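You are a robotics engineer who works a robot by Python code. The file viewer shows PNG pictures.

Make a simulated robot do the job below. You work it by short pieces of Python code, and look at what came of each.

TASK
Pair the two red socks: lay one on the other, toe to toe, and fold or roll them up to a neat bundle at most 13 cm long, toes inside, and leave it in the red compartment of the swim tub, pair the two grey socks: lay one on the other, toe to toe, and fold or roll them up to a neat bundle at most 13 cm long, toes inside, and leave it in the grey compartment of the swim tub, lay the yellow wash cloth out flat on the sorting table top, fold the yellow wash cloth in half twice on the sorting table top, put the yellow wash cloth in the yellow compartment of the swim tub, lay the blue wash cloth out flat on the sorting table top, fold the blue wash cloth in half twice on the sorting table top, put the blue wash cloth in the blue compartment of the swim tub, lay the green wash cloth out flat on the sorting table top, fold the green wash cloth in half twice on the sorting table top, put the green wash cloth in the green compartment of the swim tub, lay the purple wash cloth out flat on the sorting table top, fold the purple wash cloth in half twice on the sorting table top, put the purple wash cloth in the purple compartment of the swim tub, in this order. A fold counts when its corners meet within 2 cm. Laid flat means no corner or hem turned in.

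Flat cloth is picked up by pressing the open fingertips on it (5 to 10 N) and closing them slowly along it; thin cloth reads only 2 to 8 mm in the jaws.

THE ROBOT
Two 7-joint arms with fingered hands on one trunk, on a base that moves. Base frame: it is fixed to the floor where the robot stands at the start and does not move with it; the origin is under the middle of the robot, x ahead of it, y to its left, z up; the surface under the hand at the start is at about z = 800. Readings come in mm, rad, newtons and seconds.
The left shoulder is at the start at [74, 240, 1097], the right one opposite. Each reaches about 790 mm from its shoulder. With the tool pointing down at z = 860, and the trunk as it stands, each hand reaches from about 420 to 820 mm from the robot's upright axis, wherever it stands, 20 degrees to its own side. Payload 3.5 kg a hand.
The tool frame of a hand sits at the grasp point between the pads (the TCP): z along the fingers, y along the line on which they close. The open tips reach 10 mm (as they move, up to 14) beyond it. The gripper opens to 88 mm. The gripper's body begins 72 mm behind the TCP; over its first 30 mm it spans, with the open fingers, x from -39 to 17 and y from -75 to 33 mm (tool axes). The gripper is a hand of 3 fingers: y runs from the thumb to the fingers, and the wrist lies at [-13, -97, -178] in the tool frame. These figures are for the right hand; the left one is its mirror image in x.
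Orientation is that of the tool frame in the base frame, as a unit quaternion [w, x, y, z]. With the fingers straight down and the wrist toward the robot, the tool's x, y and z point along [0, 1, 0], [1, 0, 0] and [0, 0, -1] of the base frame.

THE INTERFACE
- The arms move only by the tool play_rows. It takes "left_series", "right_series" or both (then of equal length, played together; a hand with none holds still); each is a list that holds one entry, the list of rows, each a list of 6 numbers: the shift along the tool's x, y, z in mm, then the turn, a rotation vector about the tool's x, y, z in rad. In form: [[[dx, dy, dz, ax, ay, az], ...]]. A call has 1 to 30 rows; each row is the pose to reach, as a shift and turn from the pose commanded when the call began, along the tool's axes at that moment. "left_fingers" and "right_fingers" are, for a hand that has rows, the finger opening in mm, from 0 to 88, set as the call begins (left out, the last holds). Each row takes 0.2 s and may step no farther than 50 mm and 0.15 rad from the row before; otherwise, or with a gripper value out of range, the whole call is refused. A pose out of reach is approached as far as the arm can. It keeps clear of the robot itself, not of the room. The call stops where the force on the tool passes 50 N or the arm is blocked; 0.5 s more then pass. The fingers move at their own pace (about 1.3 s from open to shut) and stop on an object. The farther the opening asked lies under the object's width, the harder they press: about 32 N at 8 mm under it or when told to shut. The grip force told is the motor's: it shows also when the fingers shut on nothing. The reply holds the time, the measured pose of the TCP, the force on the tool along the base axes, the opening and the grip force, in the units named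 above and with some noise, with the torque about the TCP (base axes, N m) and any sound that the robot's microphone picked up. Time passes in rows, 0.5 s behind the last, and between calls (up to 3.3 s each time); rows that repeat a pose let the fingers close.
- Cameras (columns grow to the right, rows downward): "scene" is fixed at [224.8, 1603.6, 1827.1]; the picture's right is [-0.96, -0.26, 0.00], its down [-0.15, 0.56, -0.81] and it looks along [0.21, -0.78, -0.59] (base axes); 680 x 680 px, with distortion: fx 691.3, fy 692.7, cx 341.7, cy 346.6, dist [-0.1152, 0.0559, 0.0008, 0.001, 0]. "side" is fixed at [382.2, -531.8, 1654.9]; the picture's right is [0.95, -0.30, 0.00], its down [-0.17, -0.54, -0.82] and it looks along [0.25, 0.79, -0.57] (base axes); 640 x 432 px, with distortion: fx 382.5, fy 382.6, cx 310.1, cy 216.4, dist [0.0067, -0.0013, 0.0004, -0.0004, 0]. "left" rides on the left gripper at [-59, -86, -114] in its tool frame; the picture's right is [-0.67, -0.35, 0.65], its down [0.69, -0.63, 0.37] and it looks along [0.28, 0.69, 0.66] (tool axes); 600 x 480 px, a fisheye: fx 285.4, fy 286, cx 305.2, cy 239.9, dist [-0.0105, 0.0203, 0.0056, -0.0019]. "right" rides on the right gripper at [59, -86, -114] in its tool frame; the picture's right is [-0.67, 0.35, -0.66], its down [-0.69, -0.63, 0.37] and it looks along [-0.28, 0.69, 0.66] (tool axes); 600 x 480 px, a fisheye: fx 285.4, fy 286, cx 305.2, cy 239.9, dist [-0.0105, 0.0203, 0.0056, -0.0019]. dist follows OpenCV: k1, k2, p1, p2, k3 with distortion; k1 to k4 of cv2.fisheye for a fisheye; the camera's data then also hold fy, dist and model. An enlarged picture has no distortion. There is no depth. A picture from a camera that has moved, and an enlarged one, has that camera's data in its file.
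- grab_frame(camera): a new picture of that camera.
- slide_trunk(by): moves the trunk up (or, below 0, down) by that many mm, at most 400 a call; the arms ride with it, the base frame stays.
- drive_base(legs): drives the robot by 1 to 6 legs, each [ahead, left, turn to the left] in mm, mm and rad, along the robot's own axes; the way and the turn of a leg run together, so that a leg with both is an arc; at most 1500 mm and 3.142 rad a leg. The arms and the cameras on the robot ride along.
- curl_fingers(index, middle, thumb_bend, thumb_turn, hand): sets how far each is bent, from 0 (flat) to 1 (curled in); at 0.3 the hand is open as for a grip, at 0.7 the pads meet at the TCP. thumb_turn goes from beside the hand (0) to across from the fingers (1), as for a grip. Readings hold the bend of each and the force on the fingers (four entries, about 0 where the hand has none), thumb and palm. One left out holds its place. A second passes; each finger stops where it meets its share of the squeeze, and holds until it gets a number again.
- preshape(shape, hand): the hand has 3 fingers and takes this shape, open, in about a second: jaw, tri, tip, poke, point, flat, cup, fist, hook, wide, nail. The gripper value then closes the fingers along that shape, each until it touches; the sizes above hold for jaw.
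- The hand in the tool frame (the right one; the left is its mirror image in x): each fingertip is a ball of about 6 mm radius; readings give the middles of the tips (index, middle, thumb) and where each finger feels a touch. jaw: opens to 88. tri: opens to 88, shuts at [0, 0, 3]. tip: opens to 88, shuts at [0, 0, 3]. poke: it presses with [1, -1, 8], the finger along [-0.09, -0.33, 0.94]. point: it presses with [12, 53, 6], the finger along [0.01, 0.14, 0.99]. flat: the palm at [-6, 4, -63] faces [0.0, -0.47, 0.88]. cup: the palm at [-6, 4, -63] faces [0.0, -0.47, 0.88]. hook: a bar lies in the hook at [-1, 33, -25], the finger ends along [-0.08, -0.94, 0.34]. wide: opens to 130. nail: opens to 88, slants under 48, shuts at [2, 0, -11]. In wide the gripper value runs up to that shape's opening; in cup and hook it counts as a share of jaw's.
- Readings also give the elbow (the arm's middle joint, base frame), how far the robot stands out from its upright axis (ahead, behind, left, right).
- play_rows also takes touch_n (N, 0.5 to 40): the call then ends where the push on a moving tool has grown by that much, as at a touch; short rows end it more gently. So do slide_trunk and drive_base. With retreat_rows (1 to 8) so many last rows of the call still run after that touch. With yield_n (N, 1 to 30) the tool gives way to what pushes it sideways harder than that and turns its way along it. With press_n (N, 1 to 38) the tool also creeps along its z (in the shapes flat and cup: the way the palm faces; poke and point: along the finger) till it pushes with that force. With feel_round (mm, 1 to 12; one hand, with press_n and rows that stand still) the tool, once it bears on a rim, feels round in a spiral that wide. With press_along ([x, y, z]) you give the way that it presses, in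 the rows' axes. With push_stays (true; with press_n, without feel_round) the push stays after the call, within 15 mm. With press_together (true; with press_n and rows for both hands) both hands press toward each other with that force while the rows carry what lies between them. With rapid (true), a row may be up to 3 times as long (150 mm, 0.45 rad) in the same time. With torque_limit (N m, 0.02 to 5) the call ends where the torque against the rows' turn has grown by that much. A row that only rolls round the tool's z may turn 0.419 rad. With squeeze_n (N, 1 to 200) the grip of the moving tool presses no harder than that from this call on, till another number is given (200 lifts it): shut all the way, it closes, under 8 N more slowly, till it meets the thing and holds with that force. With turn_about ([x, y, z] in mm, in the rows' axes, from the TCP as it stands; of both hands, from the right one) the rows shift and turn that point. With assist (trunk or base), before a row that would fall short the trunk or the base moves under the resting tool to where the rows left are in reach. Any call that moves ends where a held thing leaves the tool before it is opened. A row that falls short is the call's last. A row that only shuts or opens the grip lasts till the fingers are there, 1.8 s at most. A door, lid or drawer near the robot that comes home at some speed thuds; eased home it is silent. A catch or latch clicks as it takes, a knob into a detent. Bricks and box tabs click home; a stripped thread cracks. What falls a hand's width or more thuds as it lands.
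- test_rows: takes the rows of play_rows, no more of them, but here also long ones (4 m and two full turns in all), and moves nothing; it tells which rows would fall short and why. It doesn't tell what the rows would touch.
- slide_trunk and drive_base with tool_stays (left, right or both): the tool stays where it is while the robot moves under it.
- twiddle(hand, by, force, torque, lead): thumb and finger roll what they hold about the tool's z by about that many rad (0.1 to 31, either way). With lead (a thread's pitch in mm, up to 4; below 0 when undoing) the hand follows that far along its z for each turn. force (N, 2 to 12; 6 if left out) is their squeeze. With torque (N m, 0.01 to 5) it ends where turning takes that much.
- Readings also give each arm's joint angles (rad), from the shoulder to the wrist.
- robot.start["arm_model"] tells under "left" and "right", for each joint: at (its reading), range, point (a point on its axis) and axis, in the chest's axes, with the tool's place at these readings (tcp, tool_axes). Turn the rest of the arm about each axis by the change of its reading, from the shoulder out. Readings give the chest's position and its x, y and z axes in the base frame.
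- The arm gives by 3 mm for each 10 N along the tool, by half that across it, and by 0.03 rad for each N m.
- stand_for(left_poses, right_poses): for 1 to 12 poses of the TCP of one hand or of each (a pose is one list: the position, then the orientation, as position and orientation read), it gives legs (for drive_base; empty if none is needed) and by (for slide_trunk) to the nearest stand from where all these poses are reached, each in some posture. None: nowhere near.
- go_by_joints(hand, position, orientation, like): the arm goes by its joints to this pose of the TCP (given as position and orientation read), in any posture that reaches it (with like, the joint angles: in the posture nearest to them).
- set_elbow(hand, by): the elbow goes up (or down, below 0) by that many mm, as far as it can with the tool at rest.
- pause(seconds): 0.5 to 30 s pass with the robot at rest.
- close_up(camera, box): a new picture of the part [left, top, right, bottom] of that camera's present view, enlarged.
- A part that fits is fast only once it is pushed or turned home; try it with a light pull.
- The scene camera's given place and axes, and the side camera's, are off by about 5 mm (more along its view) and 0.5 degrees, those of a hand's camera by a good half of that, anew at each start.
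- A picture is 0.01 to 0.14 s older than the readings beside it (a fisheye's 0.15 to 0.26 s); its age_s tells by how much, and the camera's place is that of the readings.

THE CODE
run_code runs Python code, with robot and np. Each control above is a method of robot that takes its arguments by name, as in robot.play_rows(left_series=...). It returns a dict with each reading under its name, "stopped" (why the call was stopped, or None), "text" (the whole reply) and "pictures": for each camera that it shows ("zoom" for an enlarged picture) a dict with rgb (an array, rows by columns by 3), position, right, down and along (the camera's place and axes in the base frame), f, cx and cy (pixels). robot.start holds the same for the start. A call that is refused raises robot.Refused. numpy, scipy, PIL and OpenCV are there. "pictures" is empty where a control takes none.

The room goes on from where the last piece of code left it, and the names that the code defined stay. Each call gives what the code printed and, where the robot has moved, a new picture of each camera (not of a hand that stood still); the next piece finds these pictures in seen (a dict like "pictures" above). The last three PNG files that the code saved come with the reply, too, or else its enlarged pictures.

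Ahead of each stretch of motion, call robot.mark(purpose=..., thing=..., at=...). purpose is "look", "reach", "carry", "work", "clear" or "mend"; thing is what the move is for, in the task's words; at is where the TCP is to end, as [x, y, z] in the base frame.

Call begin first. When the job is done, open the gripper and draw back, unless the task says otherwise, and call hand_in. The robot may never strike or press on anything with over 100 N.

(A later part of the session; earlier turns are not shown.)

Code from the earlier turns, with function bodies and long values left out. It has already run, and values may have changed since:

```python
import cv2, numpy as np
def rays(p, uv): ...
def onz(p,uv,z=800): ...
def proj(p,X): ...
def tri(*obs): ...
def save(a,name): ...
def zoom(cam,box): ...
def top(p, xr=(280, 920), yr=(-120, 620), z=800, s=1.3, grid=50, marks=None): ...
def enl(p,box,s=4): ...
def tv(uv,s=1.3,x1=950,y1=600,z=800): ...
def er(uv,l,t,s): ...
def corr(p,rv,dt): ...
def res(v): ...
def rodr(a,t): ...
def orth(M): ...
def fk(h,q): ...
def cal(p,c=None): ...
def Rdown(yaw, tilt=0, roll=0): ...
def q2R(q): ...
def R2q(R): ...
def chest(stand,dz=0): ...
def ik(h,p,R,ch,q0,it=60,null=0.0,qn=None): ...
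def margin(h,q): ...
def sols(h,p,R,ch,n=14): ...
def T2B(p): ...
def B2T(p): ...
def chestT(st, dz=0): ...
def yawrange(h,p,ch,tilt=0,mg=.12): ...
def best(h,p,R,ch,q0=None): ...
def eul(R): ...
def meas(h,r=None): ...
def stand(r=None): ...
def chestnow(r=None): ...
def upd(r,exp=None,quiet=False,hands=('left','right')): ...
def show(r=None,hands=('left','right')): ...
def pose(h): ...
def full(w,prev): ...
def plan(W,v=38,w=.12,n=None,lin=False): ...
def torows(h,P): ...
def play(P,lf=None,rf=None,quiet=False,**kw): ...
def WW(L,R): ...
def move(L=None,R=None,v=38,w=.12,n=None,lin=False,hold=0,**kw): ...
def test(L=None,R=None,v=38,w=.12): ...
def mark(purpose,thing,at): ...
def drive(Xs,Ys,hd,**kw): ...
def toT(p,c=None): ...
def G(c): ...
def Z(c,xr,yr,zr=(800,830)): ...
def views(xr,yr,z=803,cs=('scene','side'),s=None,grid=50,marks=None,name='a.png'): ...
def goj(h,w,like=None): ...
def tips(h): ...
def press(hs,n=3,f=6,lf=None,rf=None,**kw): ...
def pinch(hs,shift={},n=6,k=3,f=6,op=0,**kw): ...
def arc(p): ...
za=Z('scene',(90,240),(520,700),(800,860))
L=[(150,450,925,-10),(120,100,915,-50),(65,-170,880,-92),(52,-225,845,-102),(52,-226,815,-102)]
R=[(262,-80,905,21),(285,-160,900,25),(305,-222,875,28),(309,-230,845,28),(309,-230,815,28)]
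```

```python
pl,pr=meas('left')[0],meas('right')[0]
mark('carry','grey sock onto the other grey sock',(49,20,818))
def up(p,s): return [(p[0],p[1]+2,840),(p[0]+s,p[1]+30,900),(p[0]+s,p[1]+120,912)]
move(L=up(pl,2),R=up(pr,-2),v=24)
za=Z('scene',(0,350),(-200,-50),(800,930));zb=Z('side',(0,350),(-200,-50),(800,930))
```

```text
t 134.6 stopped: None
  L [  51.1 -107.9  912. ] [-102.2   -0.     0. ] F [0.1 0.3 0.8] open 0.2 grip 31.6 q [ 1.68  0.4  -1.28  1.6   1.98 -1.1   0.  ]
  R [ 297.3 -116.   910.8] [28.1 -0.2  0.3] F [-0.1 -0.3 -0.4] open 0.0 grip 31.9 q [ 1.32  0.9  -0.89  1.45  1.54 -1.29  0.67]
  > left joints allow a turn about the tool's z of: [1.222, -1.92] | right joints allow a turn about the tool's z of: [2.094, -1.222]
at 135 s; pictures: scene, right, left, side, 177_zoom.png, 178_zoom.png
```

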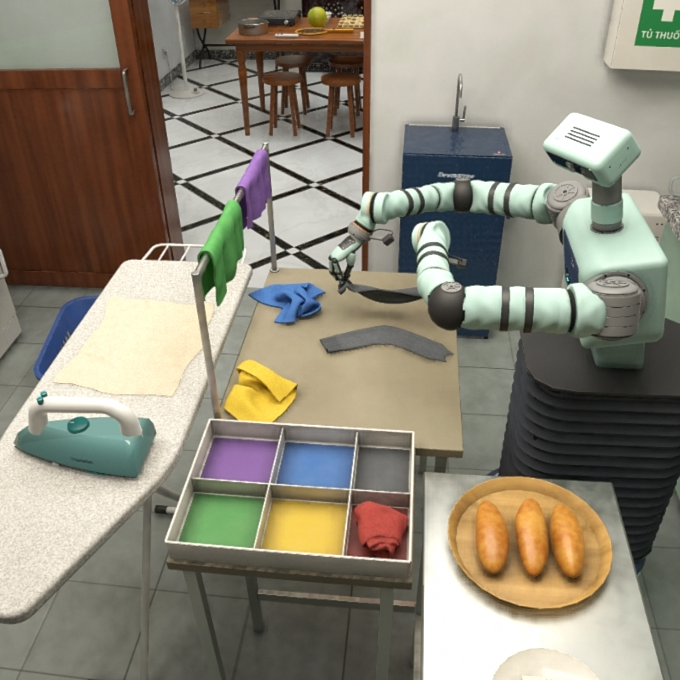

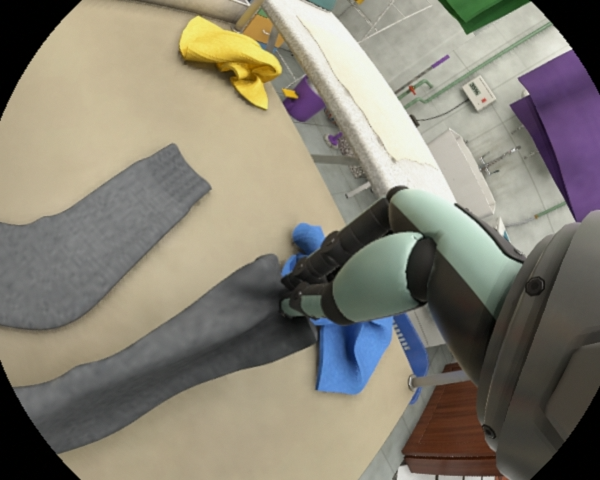

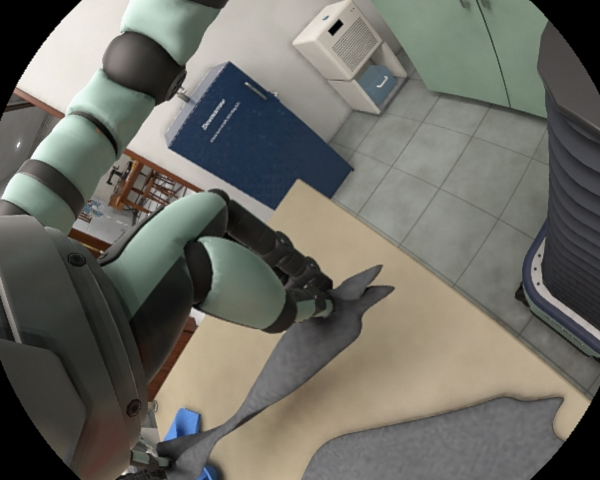

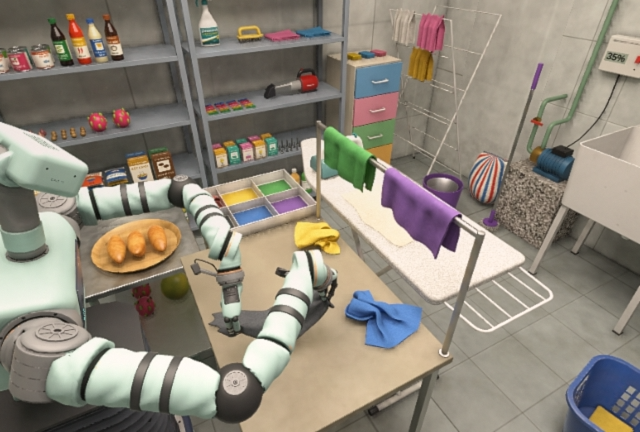

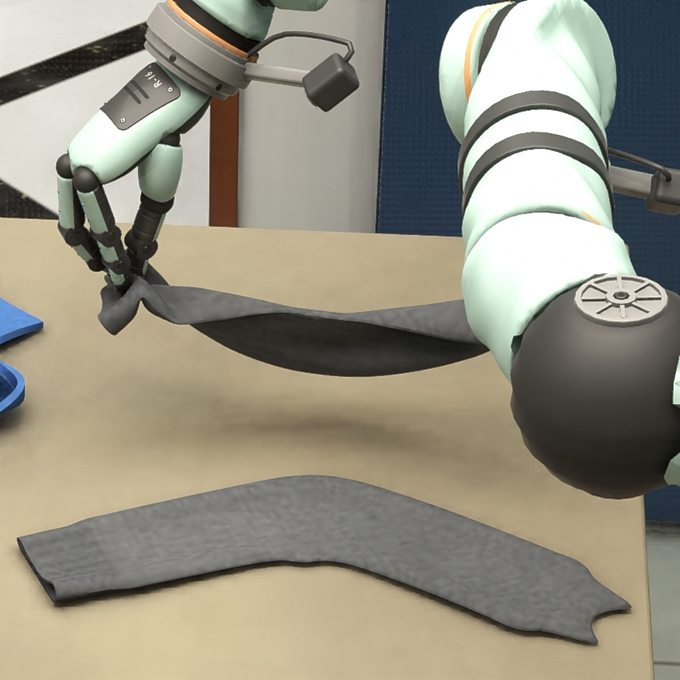

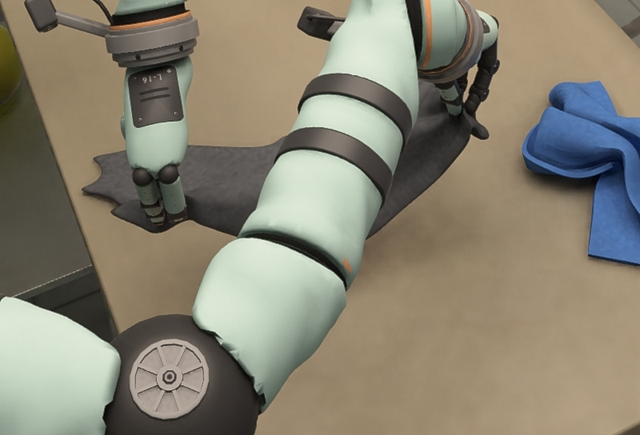

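```python
print(tri((za,(350,376)),(zb,(322,252))))
def arc(p,d,s): return [(p[0]+s,p[1]+d-88,898),(p[0]+s,p[1]+d-66,880),(p[0]+s,p[1]+d-26,850),(p[0]+.7,p[1]+d-3,819)]
move(L=arc(pl,253,2),R=arc(pr,248,-2),v=16)
V=views((-20,380),(-140,140),cs=('scene','side','right','left'),s=1.8)
```

```text
(array([ 164.19, -139.86,  829.02]), [3.8, 3.8])
t 138.2 stopped: None
  L [ 51.4  19.3 817.4] [-102.2   -0.     0. ] F [-1.   0.4  0.7] open 0.2 grip 32.0 q [ 1.37  0.72 -1.31  1.87  1.84 -1.01 -0.19]
  R [301.6  11.5 817.1] [28.1  0.1  0.1] F [-0.1  0.2  1. ] open 0.0 grip 32.2 q [ 1.31  0.53 -1.02  1.23  1.22 -1.16  0.8 ]
  > left joints allow a turn about the tool's z of: [1.396, -1.92] | right joints allow a turn about the tool's z of: [1.571, -0.873]
scale 1.8
at 138 s; pictures: scene, right, left, side, a.png
```

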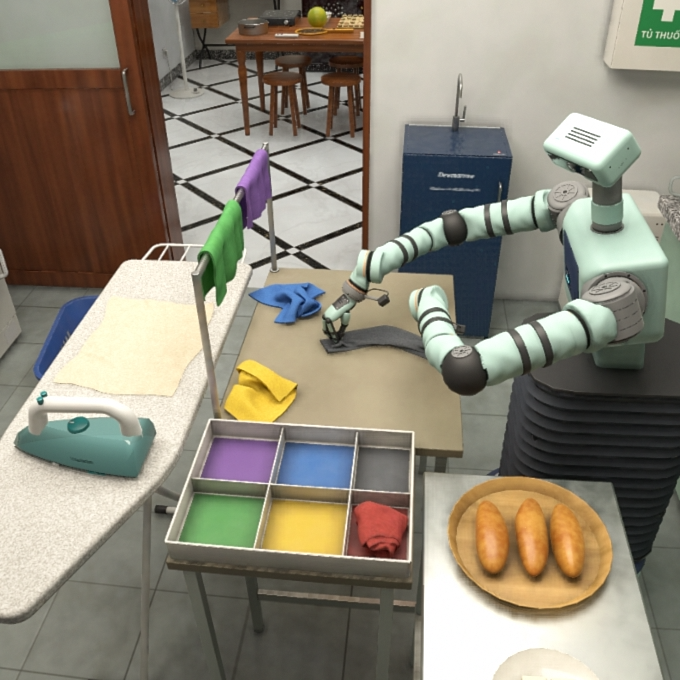

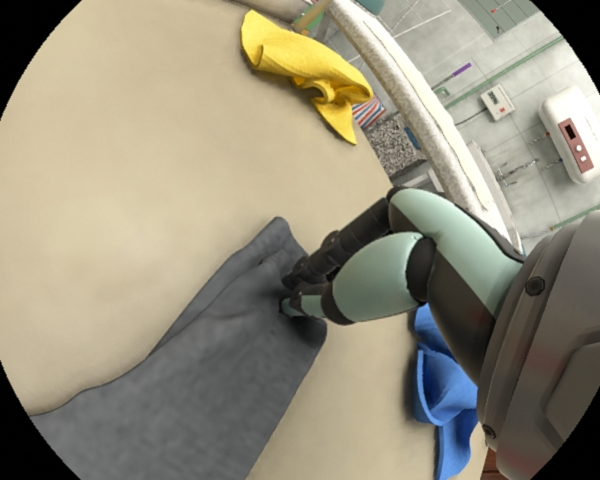

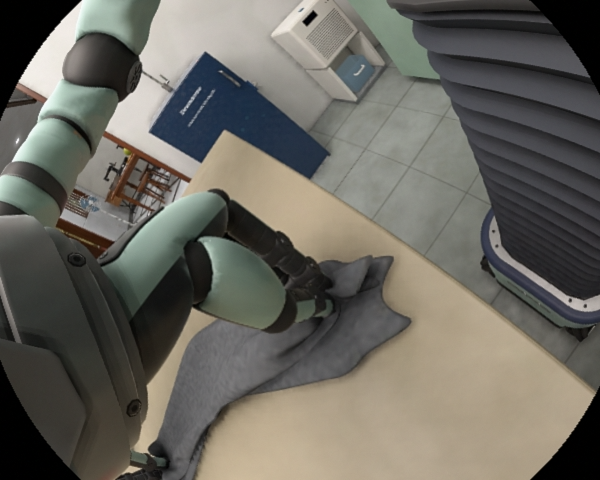

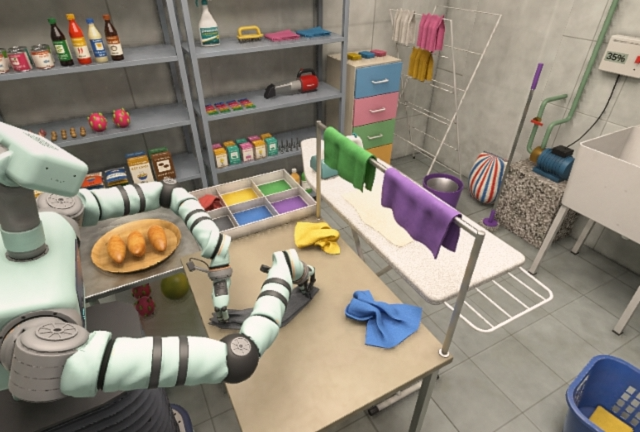

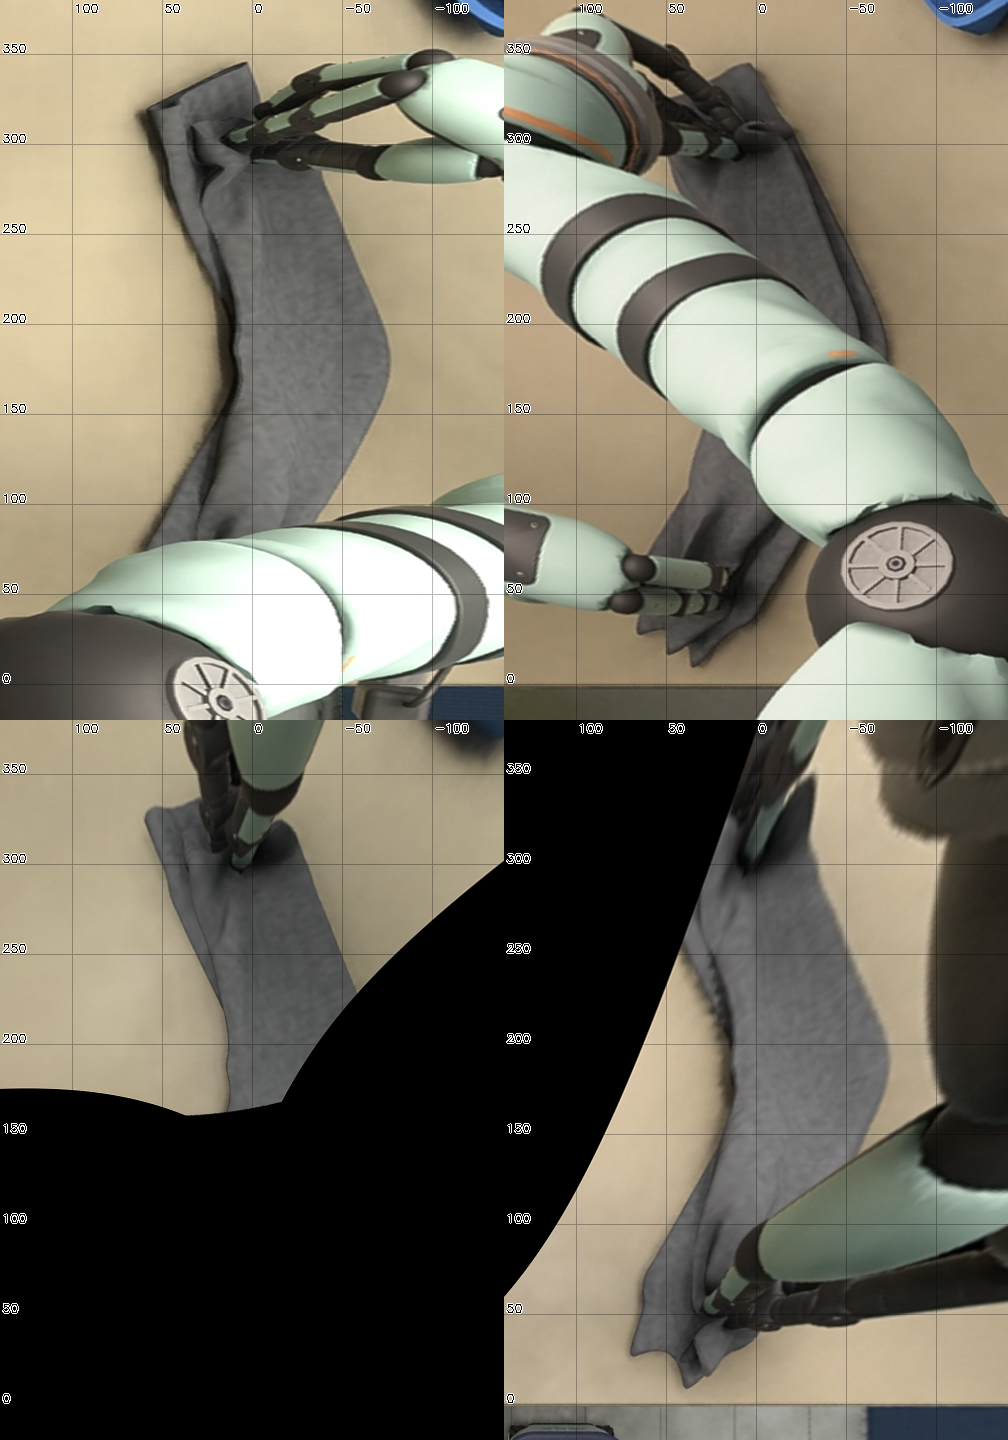

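```python
mark('clear','grey sock',(54,25,850))
move(L=[(51,26,819)],R=[(303,14,820)],n=3,lf=30,rf=28,quiet=True)
mark('reach','toes of the grey socks',(56,25,813))
L=[(52,26,845,-98),(55,25,852,-60),(56,25,838,-32),(56,25,816,-29)];R=[(302,12,850,28),(275,-90,890,24),(240,-190,905,20),(230,-215,905,20)]
move(L=L,R=R,lf=35,rf=30,v=34)
r=press(('left',),n=5,f=7)
print(tips('left'))
V=views((-20,380),(-140,140),cs=('scene','left'),s=2,marks=tips('left'))
```

```text
t 143.1 stopped: None
  L [ 55.6  23.4 816.3] [-29.   -0.1  -0.2] F [0.5 0.4 0.7] open 35.6 grip 0.0 q [ 1.35  0.62 -1.39  2.16  1.06 -1.65  1.89]
  R [ 231.4 -216.5  903.3] [20.1  0.2  0.3] F [ 0.5 -0.4  0.2] open 29.4 grip 0.0 q [ 1.09  1.25 -0.82  1.78  1.52 -1.21  0.79]
  > left joints allow a turn about the tool's z of: [5.411, -0.698] | right joints allow a turn about the tool's z of: [1.571, -1.92]
t 144.5 stopped: None
  L [ 55.6  22.2 814.5] [-29.   -0.   -0.3] F [0.1 0.3 7.3] open 34.5 grip 0.0 q [ 1.35  0.62 -1.4   2.15  1.05 -1.64  1.88]
  > left joints allow a turn about the tool's z of: [5.411, -0.698]
[[ 74.39   6.66 810.4 ]
 [ 79.97  18.79 812.15]
 [ 33.97  34.2  812.12]]
scale 2
at 145 s; pictures: scene, right, left, side, a.png
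```

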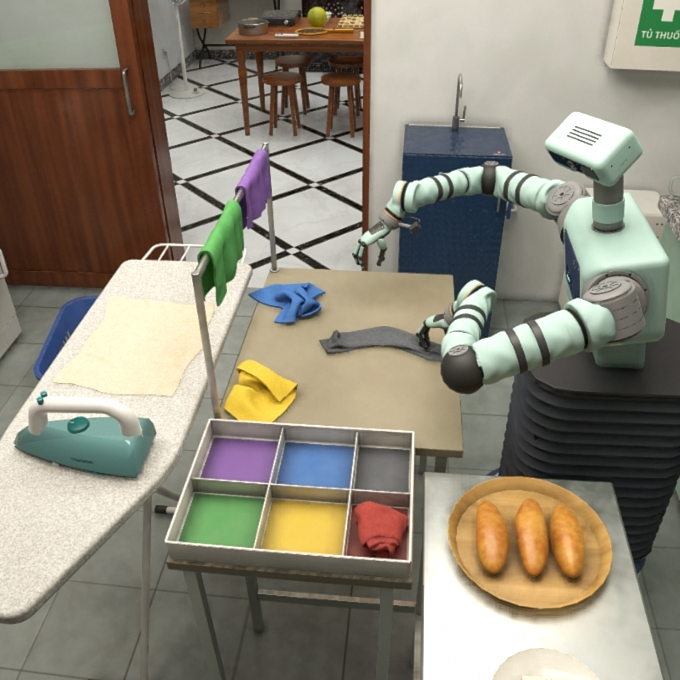

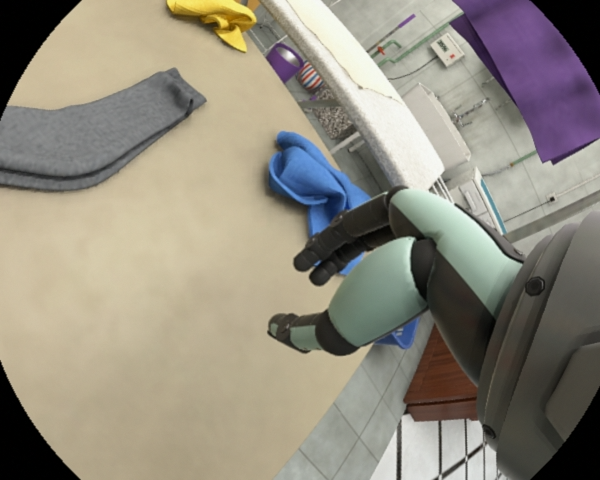

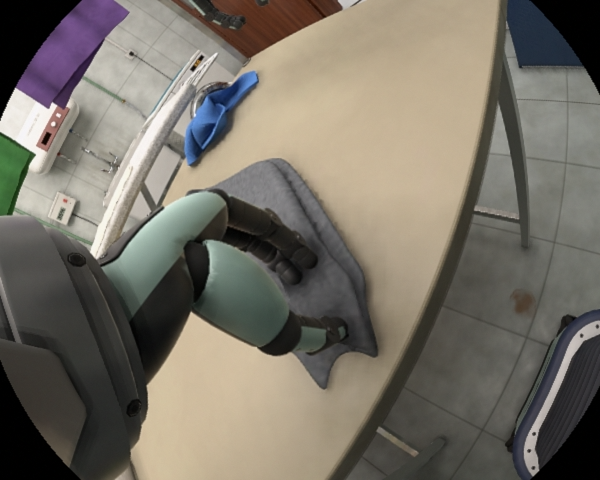

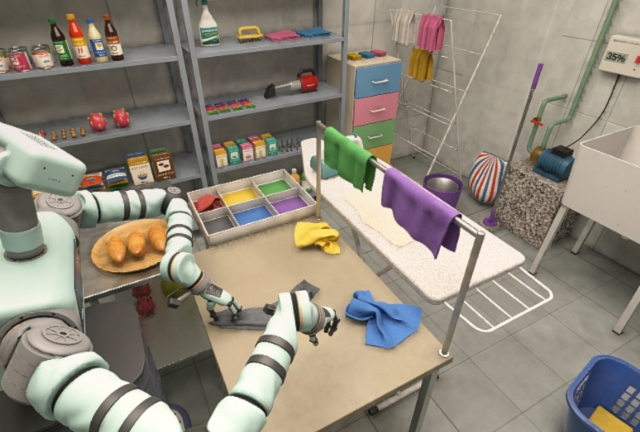

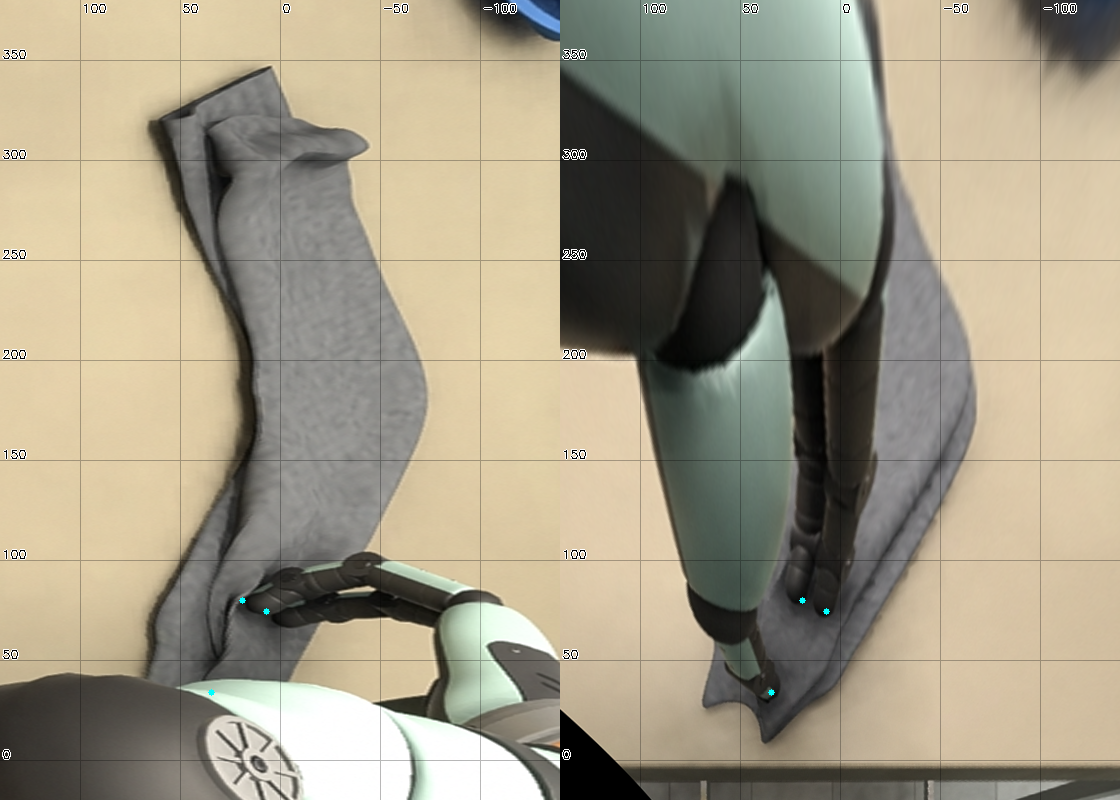

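```python
r=pinch(('left',),{'left':13},n=7,f=7)
mark('work','grey socks, fold toes over the leg',(262,-2,826))
p=pose('left')
move(L=[(p[0]+4,p[1]-1,835,-28),(p[0]+28,p[1]-8,870,-22)],v=16)
za=Z('scene',(0,200),(-70,70),(800,900))
```

```text
t 146.5 stopped: None
  L [ 66.1  16.1 814.9] [-29.   -0.   -0.3] F [-0.3 -1.5  5.9] open 0.0 grip 32.4 q [ 1.36  0.61 -1.38  2.1   1.06 -1.61  1.84]
  > left joints allow a turn about the tool's z of: [5.236, -0.698]
t 148.4 stopped: None
  L [ 94.3   9.9 871.1] [-21.8  -0.3   0.1] F [ 0.2 -0.1 -0.6] open 0.0 grip 31.4 q [ 1.5   0.6  -1.3   2.06  1.28 -1.74  1.96]
  > left joints allow a turn about the tool's z of: [2.793, -0.698]
at 148 s; pictures: scene, left, side, 194_zoom.png
```

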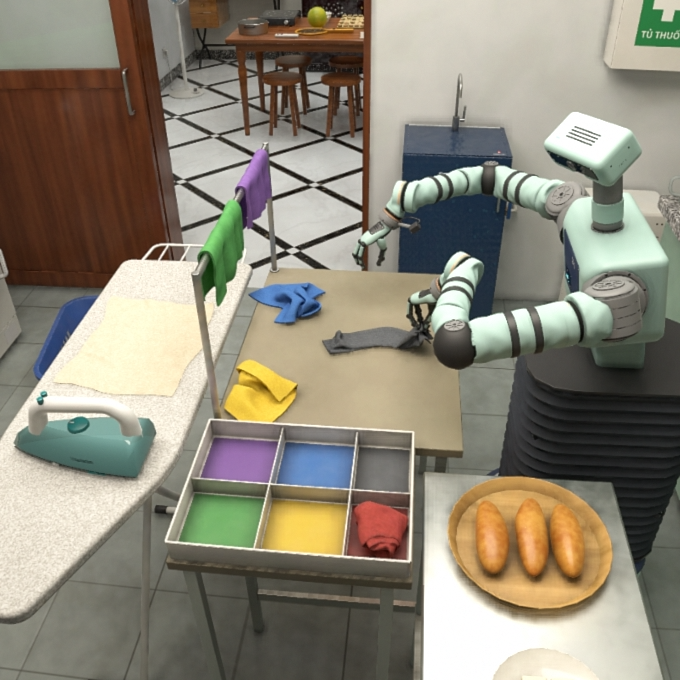

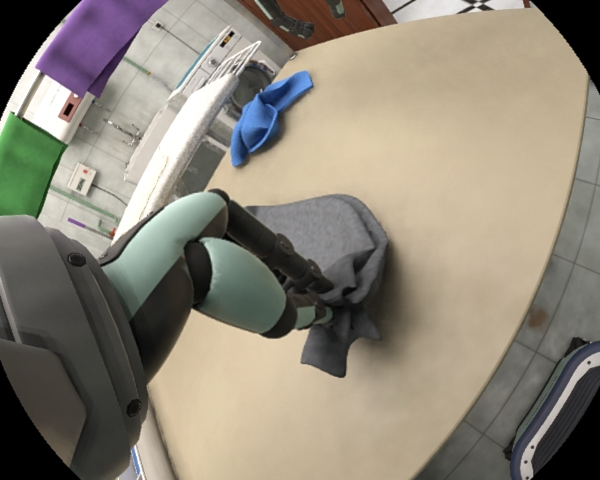

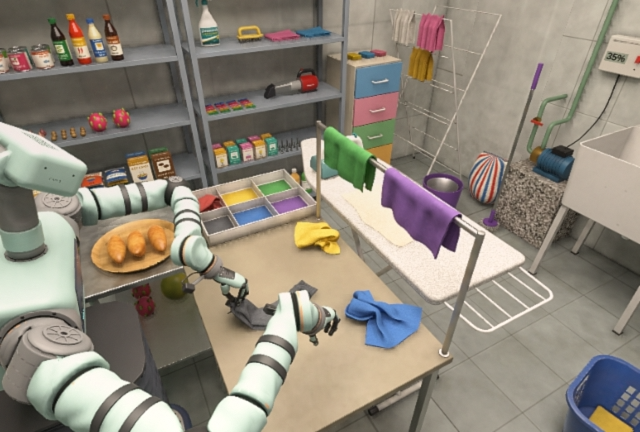

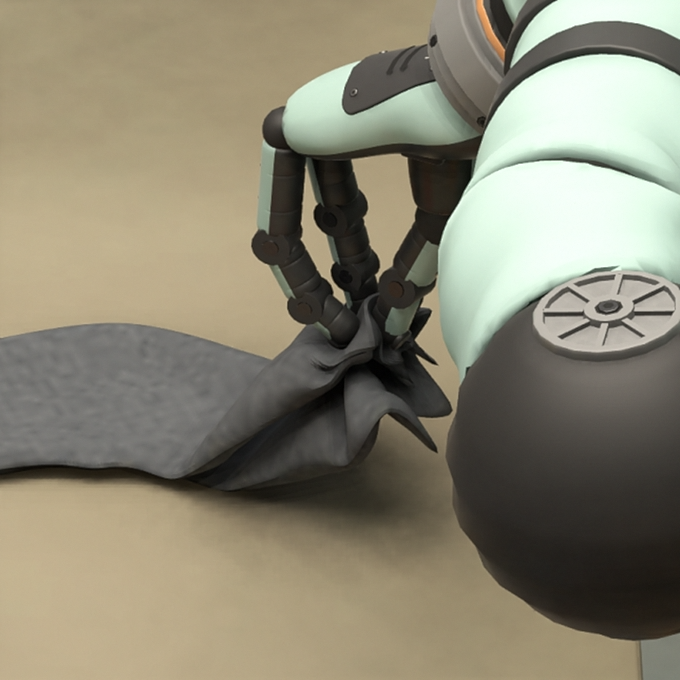

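```python
move(L=[(132,-4,893,-14),(185,-14,896,-2,-5),(235,-11,870,7,-10),(264,-5,827,12,-15)],v=18)
V=views((100,380),(-120,120),cs=('scene','left'),s=2.6,z=808)
```

```text
t 151.7 stopped: None
  L [261.9  -6.  826.1] [ 11.8 -15.   -0.1] F [ 0.5 -0.2  1.2] open 0.0 grip 32.0 q [ 1.58  0.2  -1.21  0.88  1.48 -1.63  1.74]
  > left joints allow a turn about the tool's z of: [1.396, -0.349]
scale 2.6
at 152 s; pictures: scene, left, side, a.png
```

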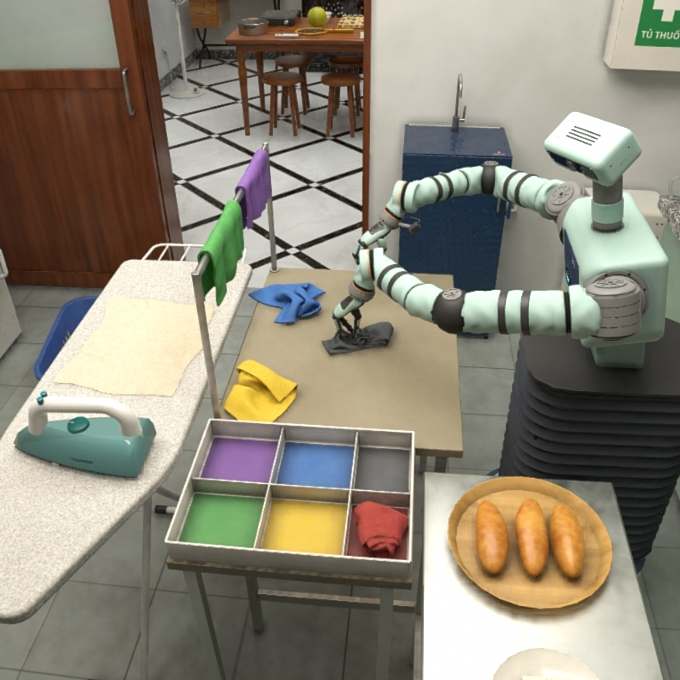

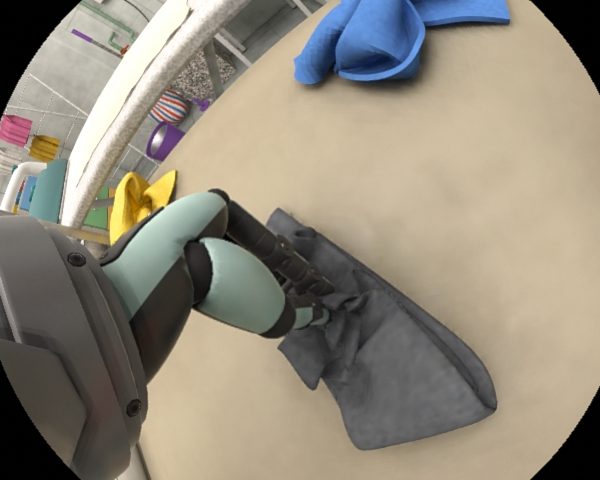

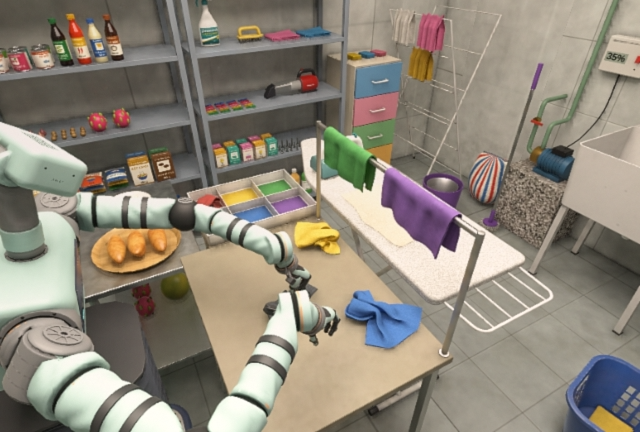

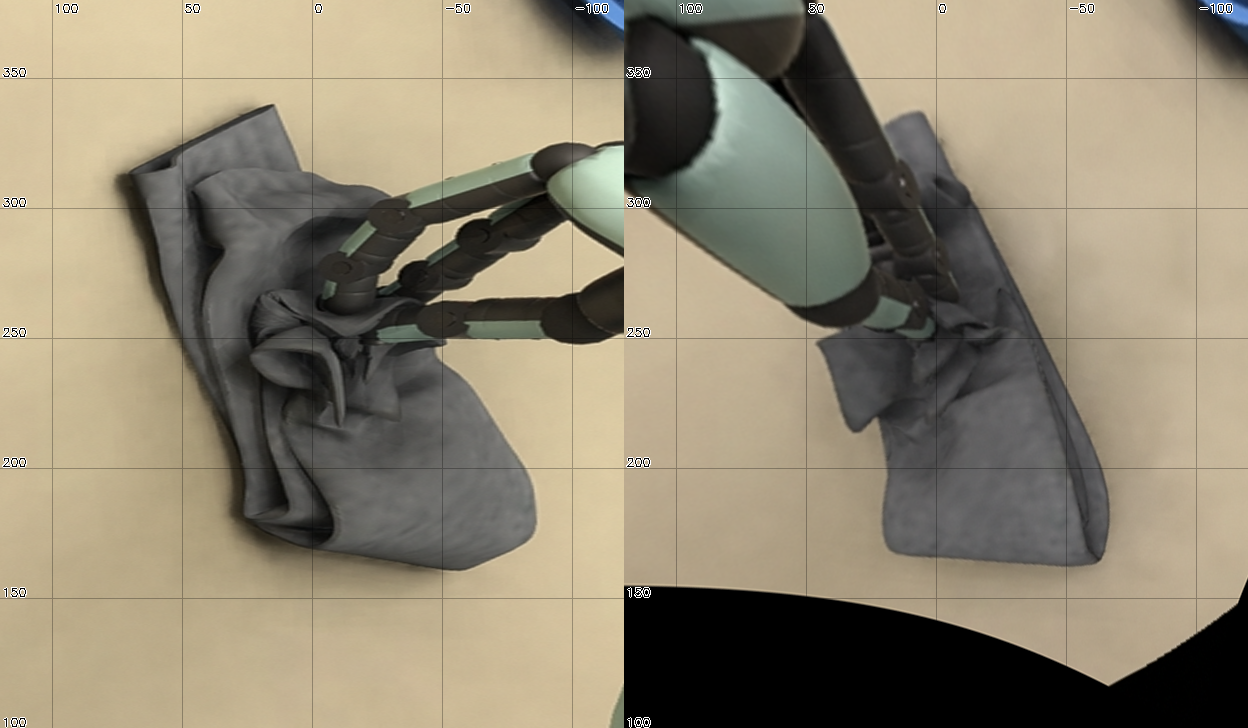

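```python
move(L=[(272,5,829,13,-12),(281,13,826,14,-10)],v=12,quiet=True)
mark('clear','grey socks',(270,8,870))
move(L=[(281,13,827)],n=2,lf=28,quiet=True)
mark('reach','heel fold of the grey socks',(182,-20,816))
move(L=[(283,14,852,14,-8),(262,6,878,12,-2),(205,-14,875,4,6),(182,-20,850,0,10)],v=24)
V=views((100,380),(-120,120),cs=('scene','left'),s=2.6,z=810,marks=tips('left'))
```

```text
t 157.3 stopped: None
  L [182.9 -19.6 851.7] [-0.1 10.  -0.1] F [-0.1 -0.3  1.1] open 29.0 grip 0.1 q [ 1.57  0.39 -1.41  1.67  1.13 -1.83  2.28]
  > left joints allow a turn about the tool's z of: [1.222, -0.873]
scale 2.6
at 157 s; pictures: scene, left, side, a.png
```

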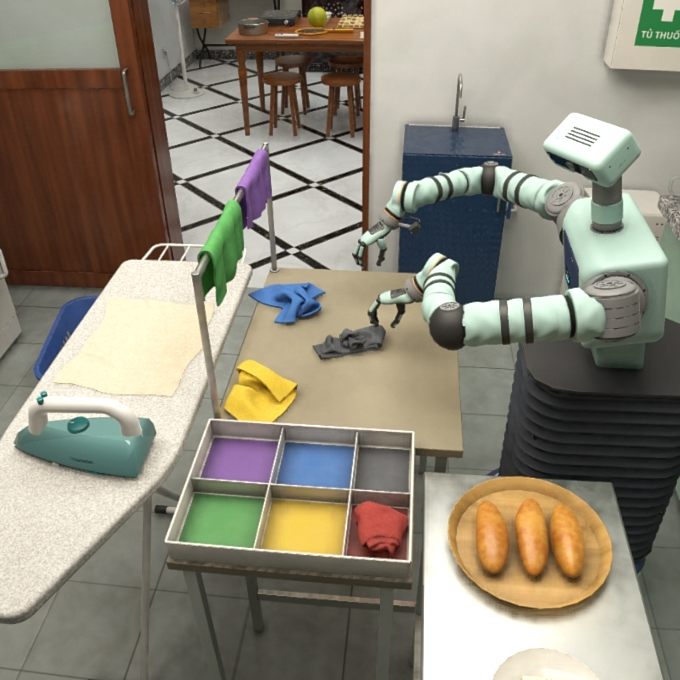

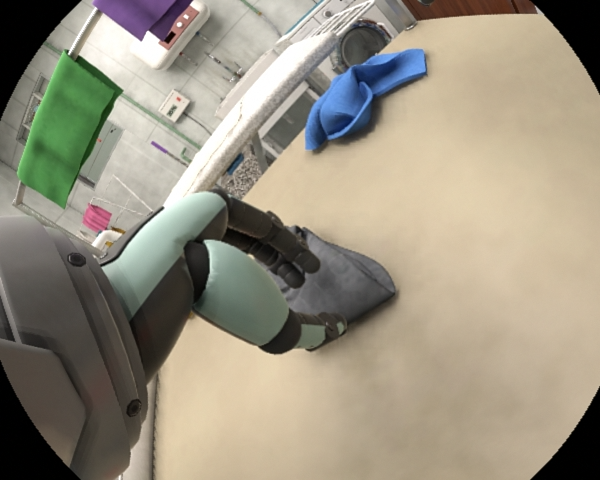

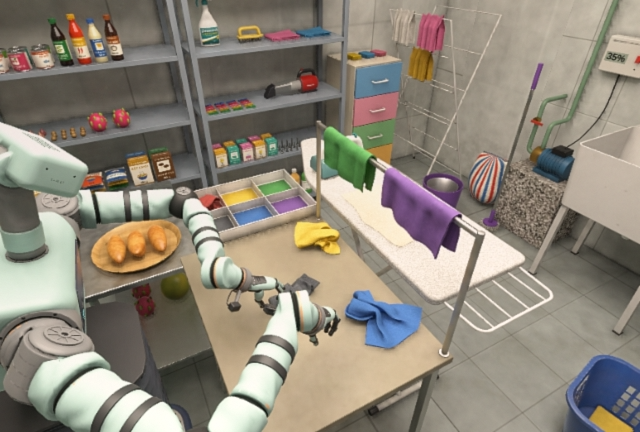

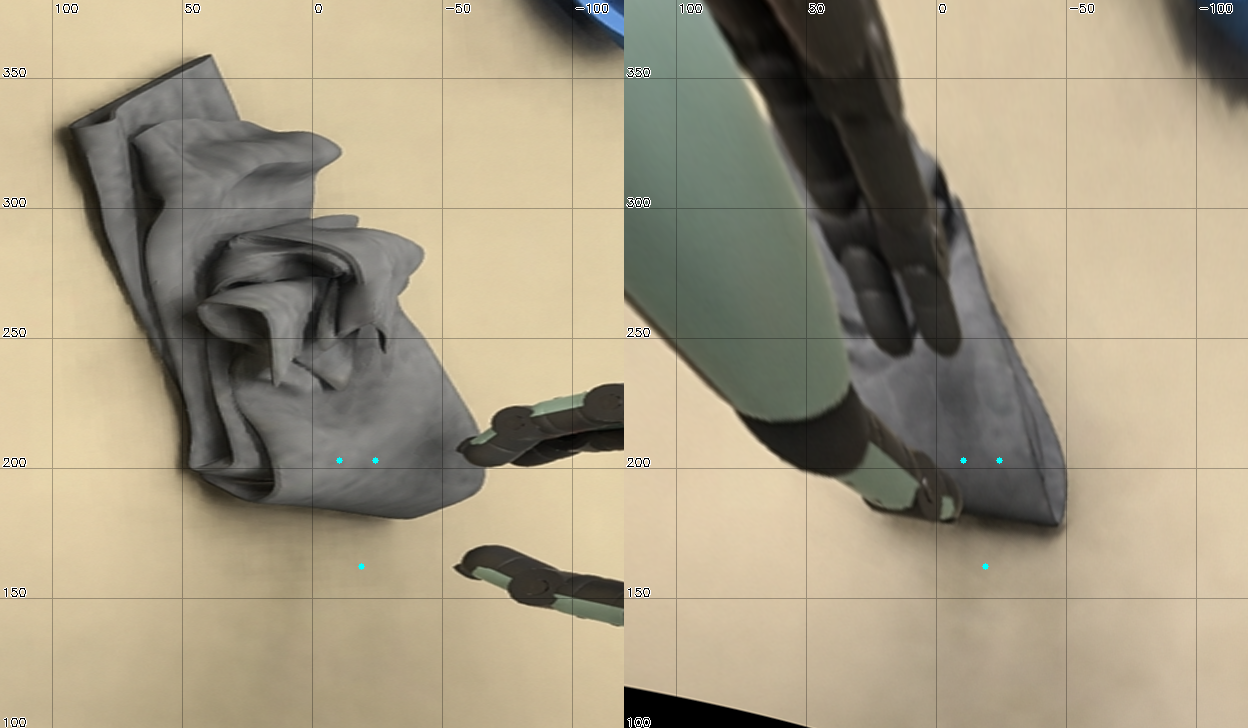

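```python
move(L=[(192,-4,840,0,10),(194,-2,820,0,10)],lf=31,v=15,quiet=True)
r=press(('left',),n=5,f=7)
r=pinch(('left',),{'left':7},n=6,k=2,f=7)
mark('work','grey socks, roll the heel end over the toes',(322,54,838))
move(L=[(205,0,840,2,8),(226,10,872,6,4),(256,24,884,10,0)],v=15)
test(L=[(292,41,878,12,-3),(312,51,860,13,-5),(322,55,838,13,-6)])
za=Z('scene',(170,370),(-50,100),(800,900))
```

```text
t 160.4 stopped: None
  L [197.2  -2.4 813.7] [-0.1 10.  -0.1] F [-0.8 -0.3  5.8] open 31.5 grip 0.0 q [ 1.51  0.41 -1.46  1.62  1.01 -1.7   2.23]
  > left joints allow a turn about the tool's z of: [1.222, -1.047]
t 162.2 stopped: None
  L [204.9  -3.3 815.1] [-0.  10.4 -0.2] F [ 1.7 -0.3  9.7] open 0.0 grip 21.9 q [ 1.51  0.4  -1.46  1.59  1.   -1.68  2.2 ]
  > left joints allow a turn about the tool's z of: [1.047, -1.047]
t 164.6 stopped: None
  L [258.2  22.7 884.6] [ 9.9  0.2 -0. ] F [ 0.   0.8 -0.3] open 0.0 grip 32.0 q [ 1.62  0.43 -1.28  1.37  1.36 -1.75  2.04]
  > left joints allow a turn about the tool's z of: [2.094, -1.047]
4 rows: every row is in reach
left fingertips at the last pose, as now bent (base frame): [[623.0, 298.0, 832.0], [618.0, 312.0, 833.0], [610.0, 298.0, 834.0]]
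at 165 s; pictures: scene, left, side, 211_zoom.png
```

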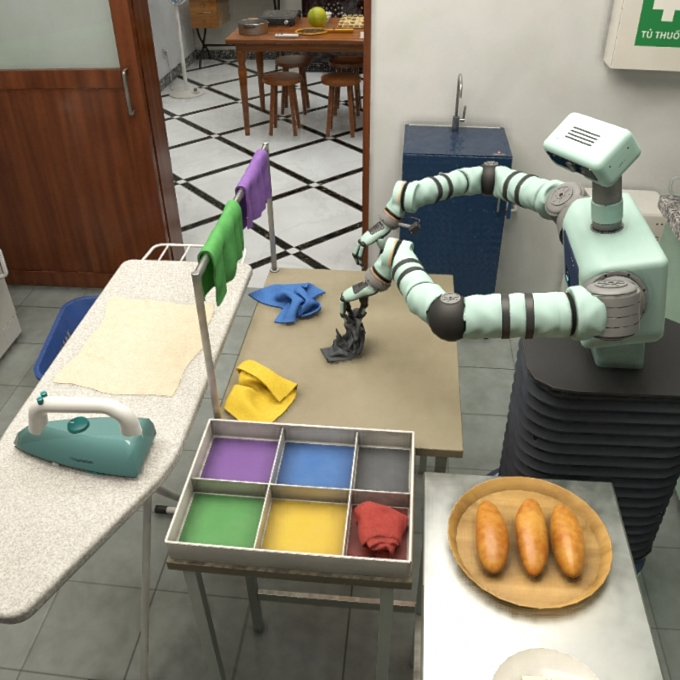

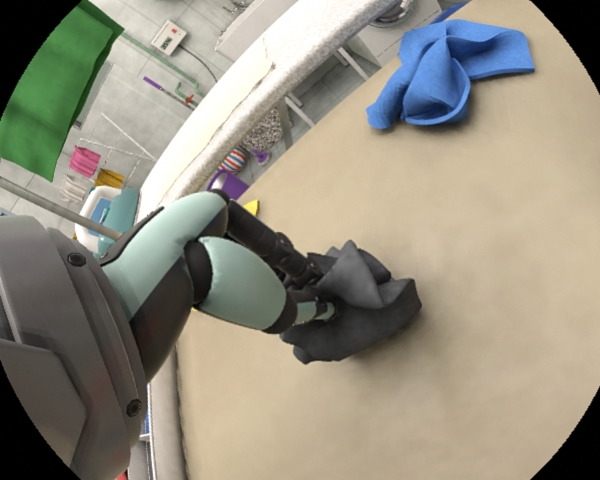

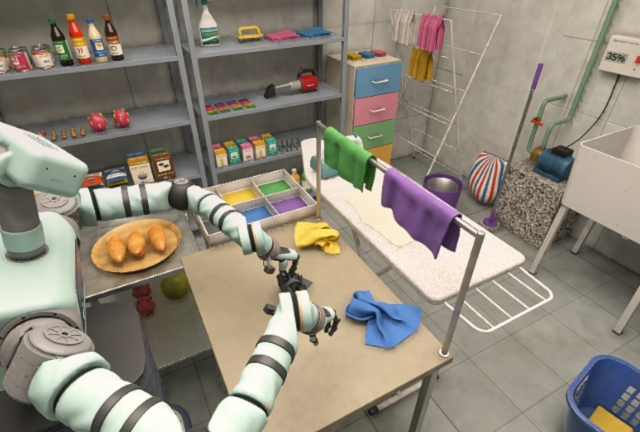

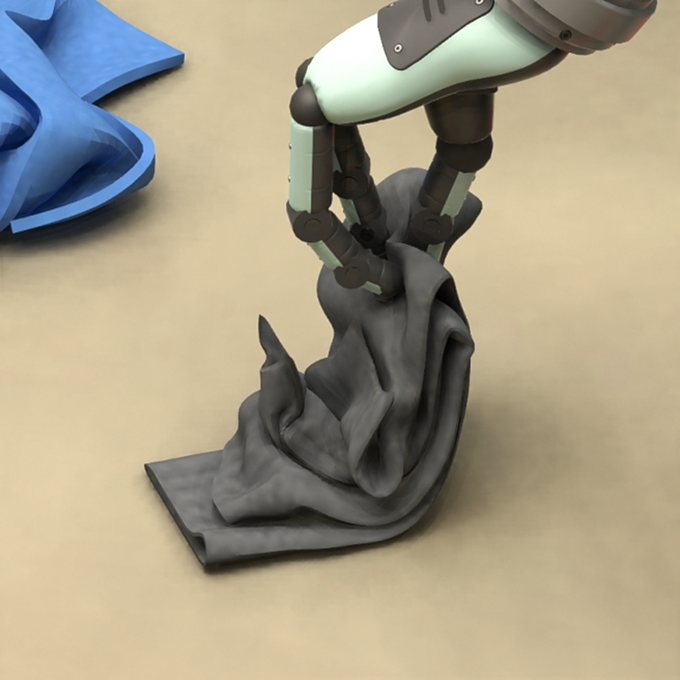

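```python
c=onz(za,[(145,464),(205,562)],803);print(c);cc=c.mean(0)
e=cc-np.array([8,3,0]);s0=pose('left')[:3]
def mix(u,z,*o): return (s0[0]+(e[0]-s0[0])*u,s0[1]+(e[1]-s0[1])*u,z)+o
move(L=[mix(.55,879,12,-3),mix(.88,861,14,-6),mix(1,838,15,-8)],v=13)
V=views((200,400),(-40,160),cs=('scene','left','right'),s=2.8,z=815)
za=Z('scene',(220,380),(0,130),(800,900));save(za['rgb'],'b.png')
```

```text
[[339.85  41.04 803.  ]
 [313.01  93.81 803.  ]]
t 166.8 stopped: None
  L [316.3  65.8 836.6] [15.  -8.   0.1] F [0.2 0.1 0.6] open 0.0 grip 31.8 q [ 1.57  0.33 -1.22  0.91  1.37 -1.54  1.68]
  > left joints allow a turn about the tool's z of: [1.396, -0.349]
scale 2.8
at 167 s; pictures: scene, left, side, a.png, b.png
```

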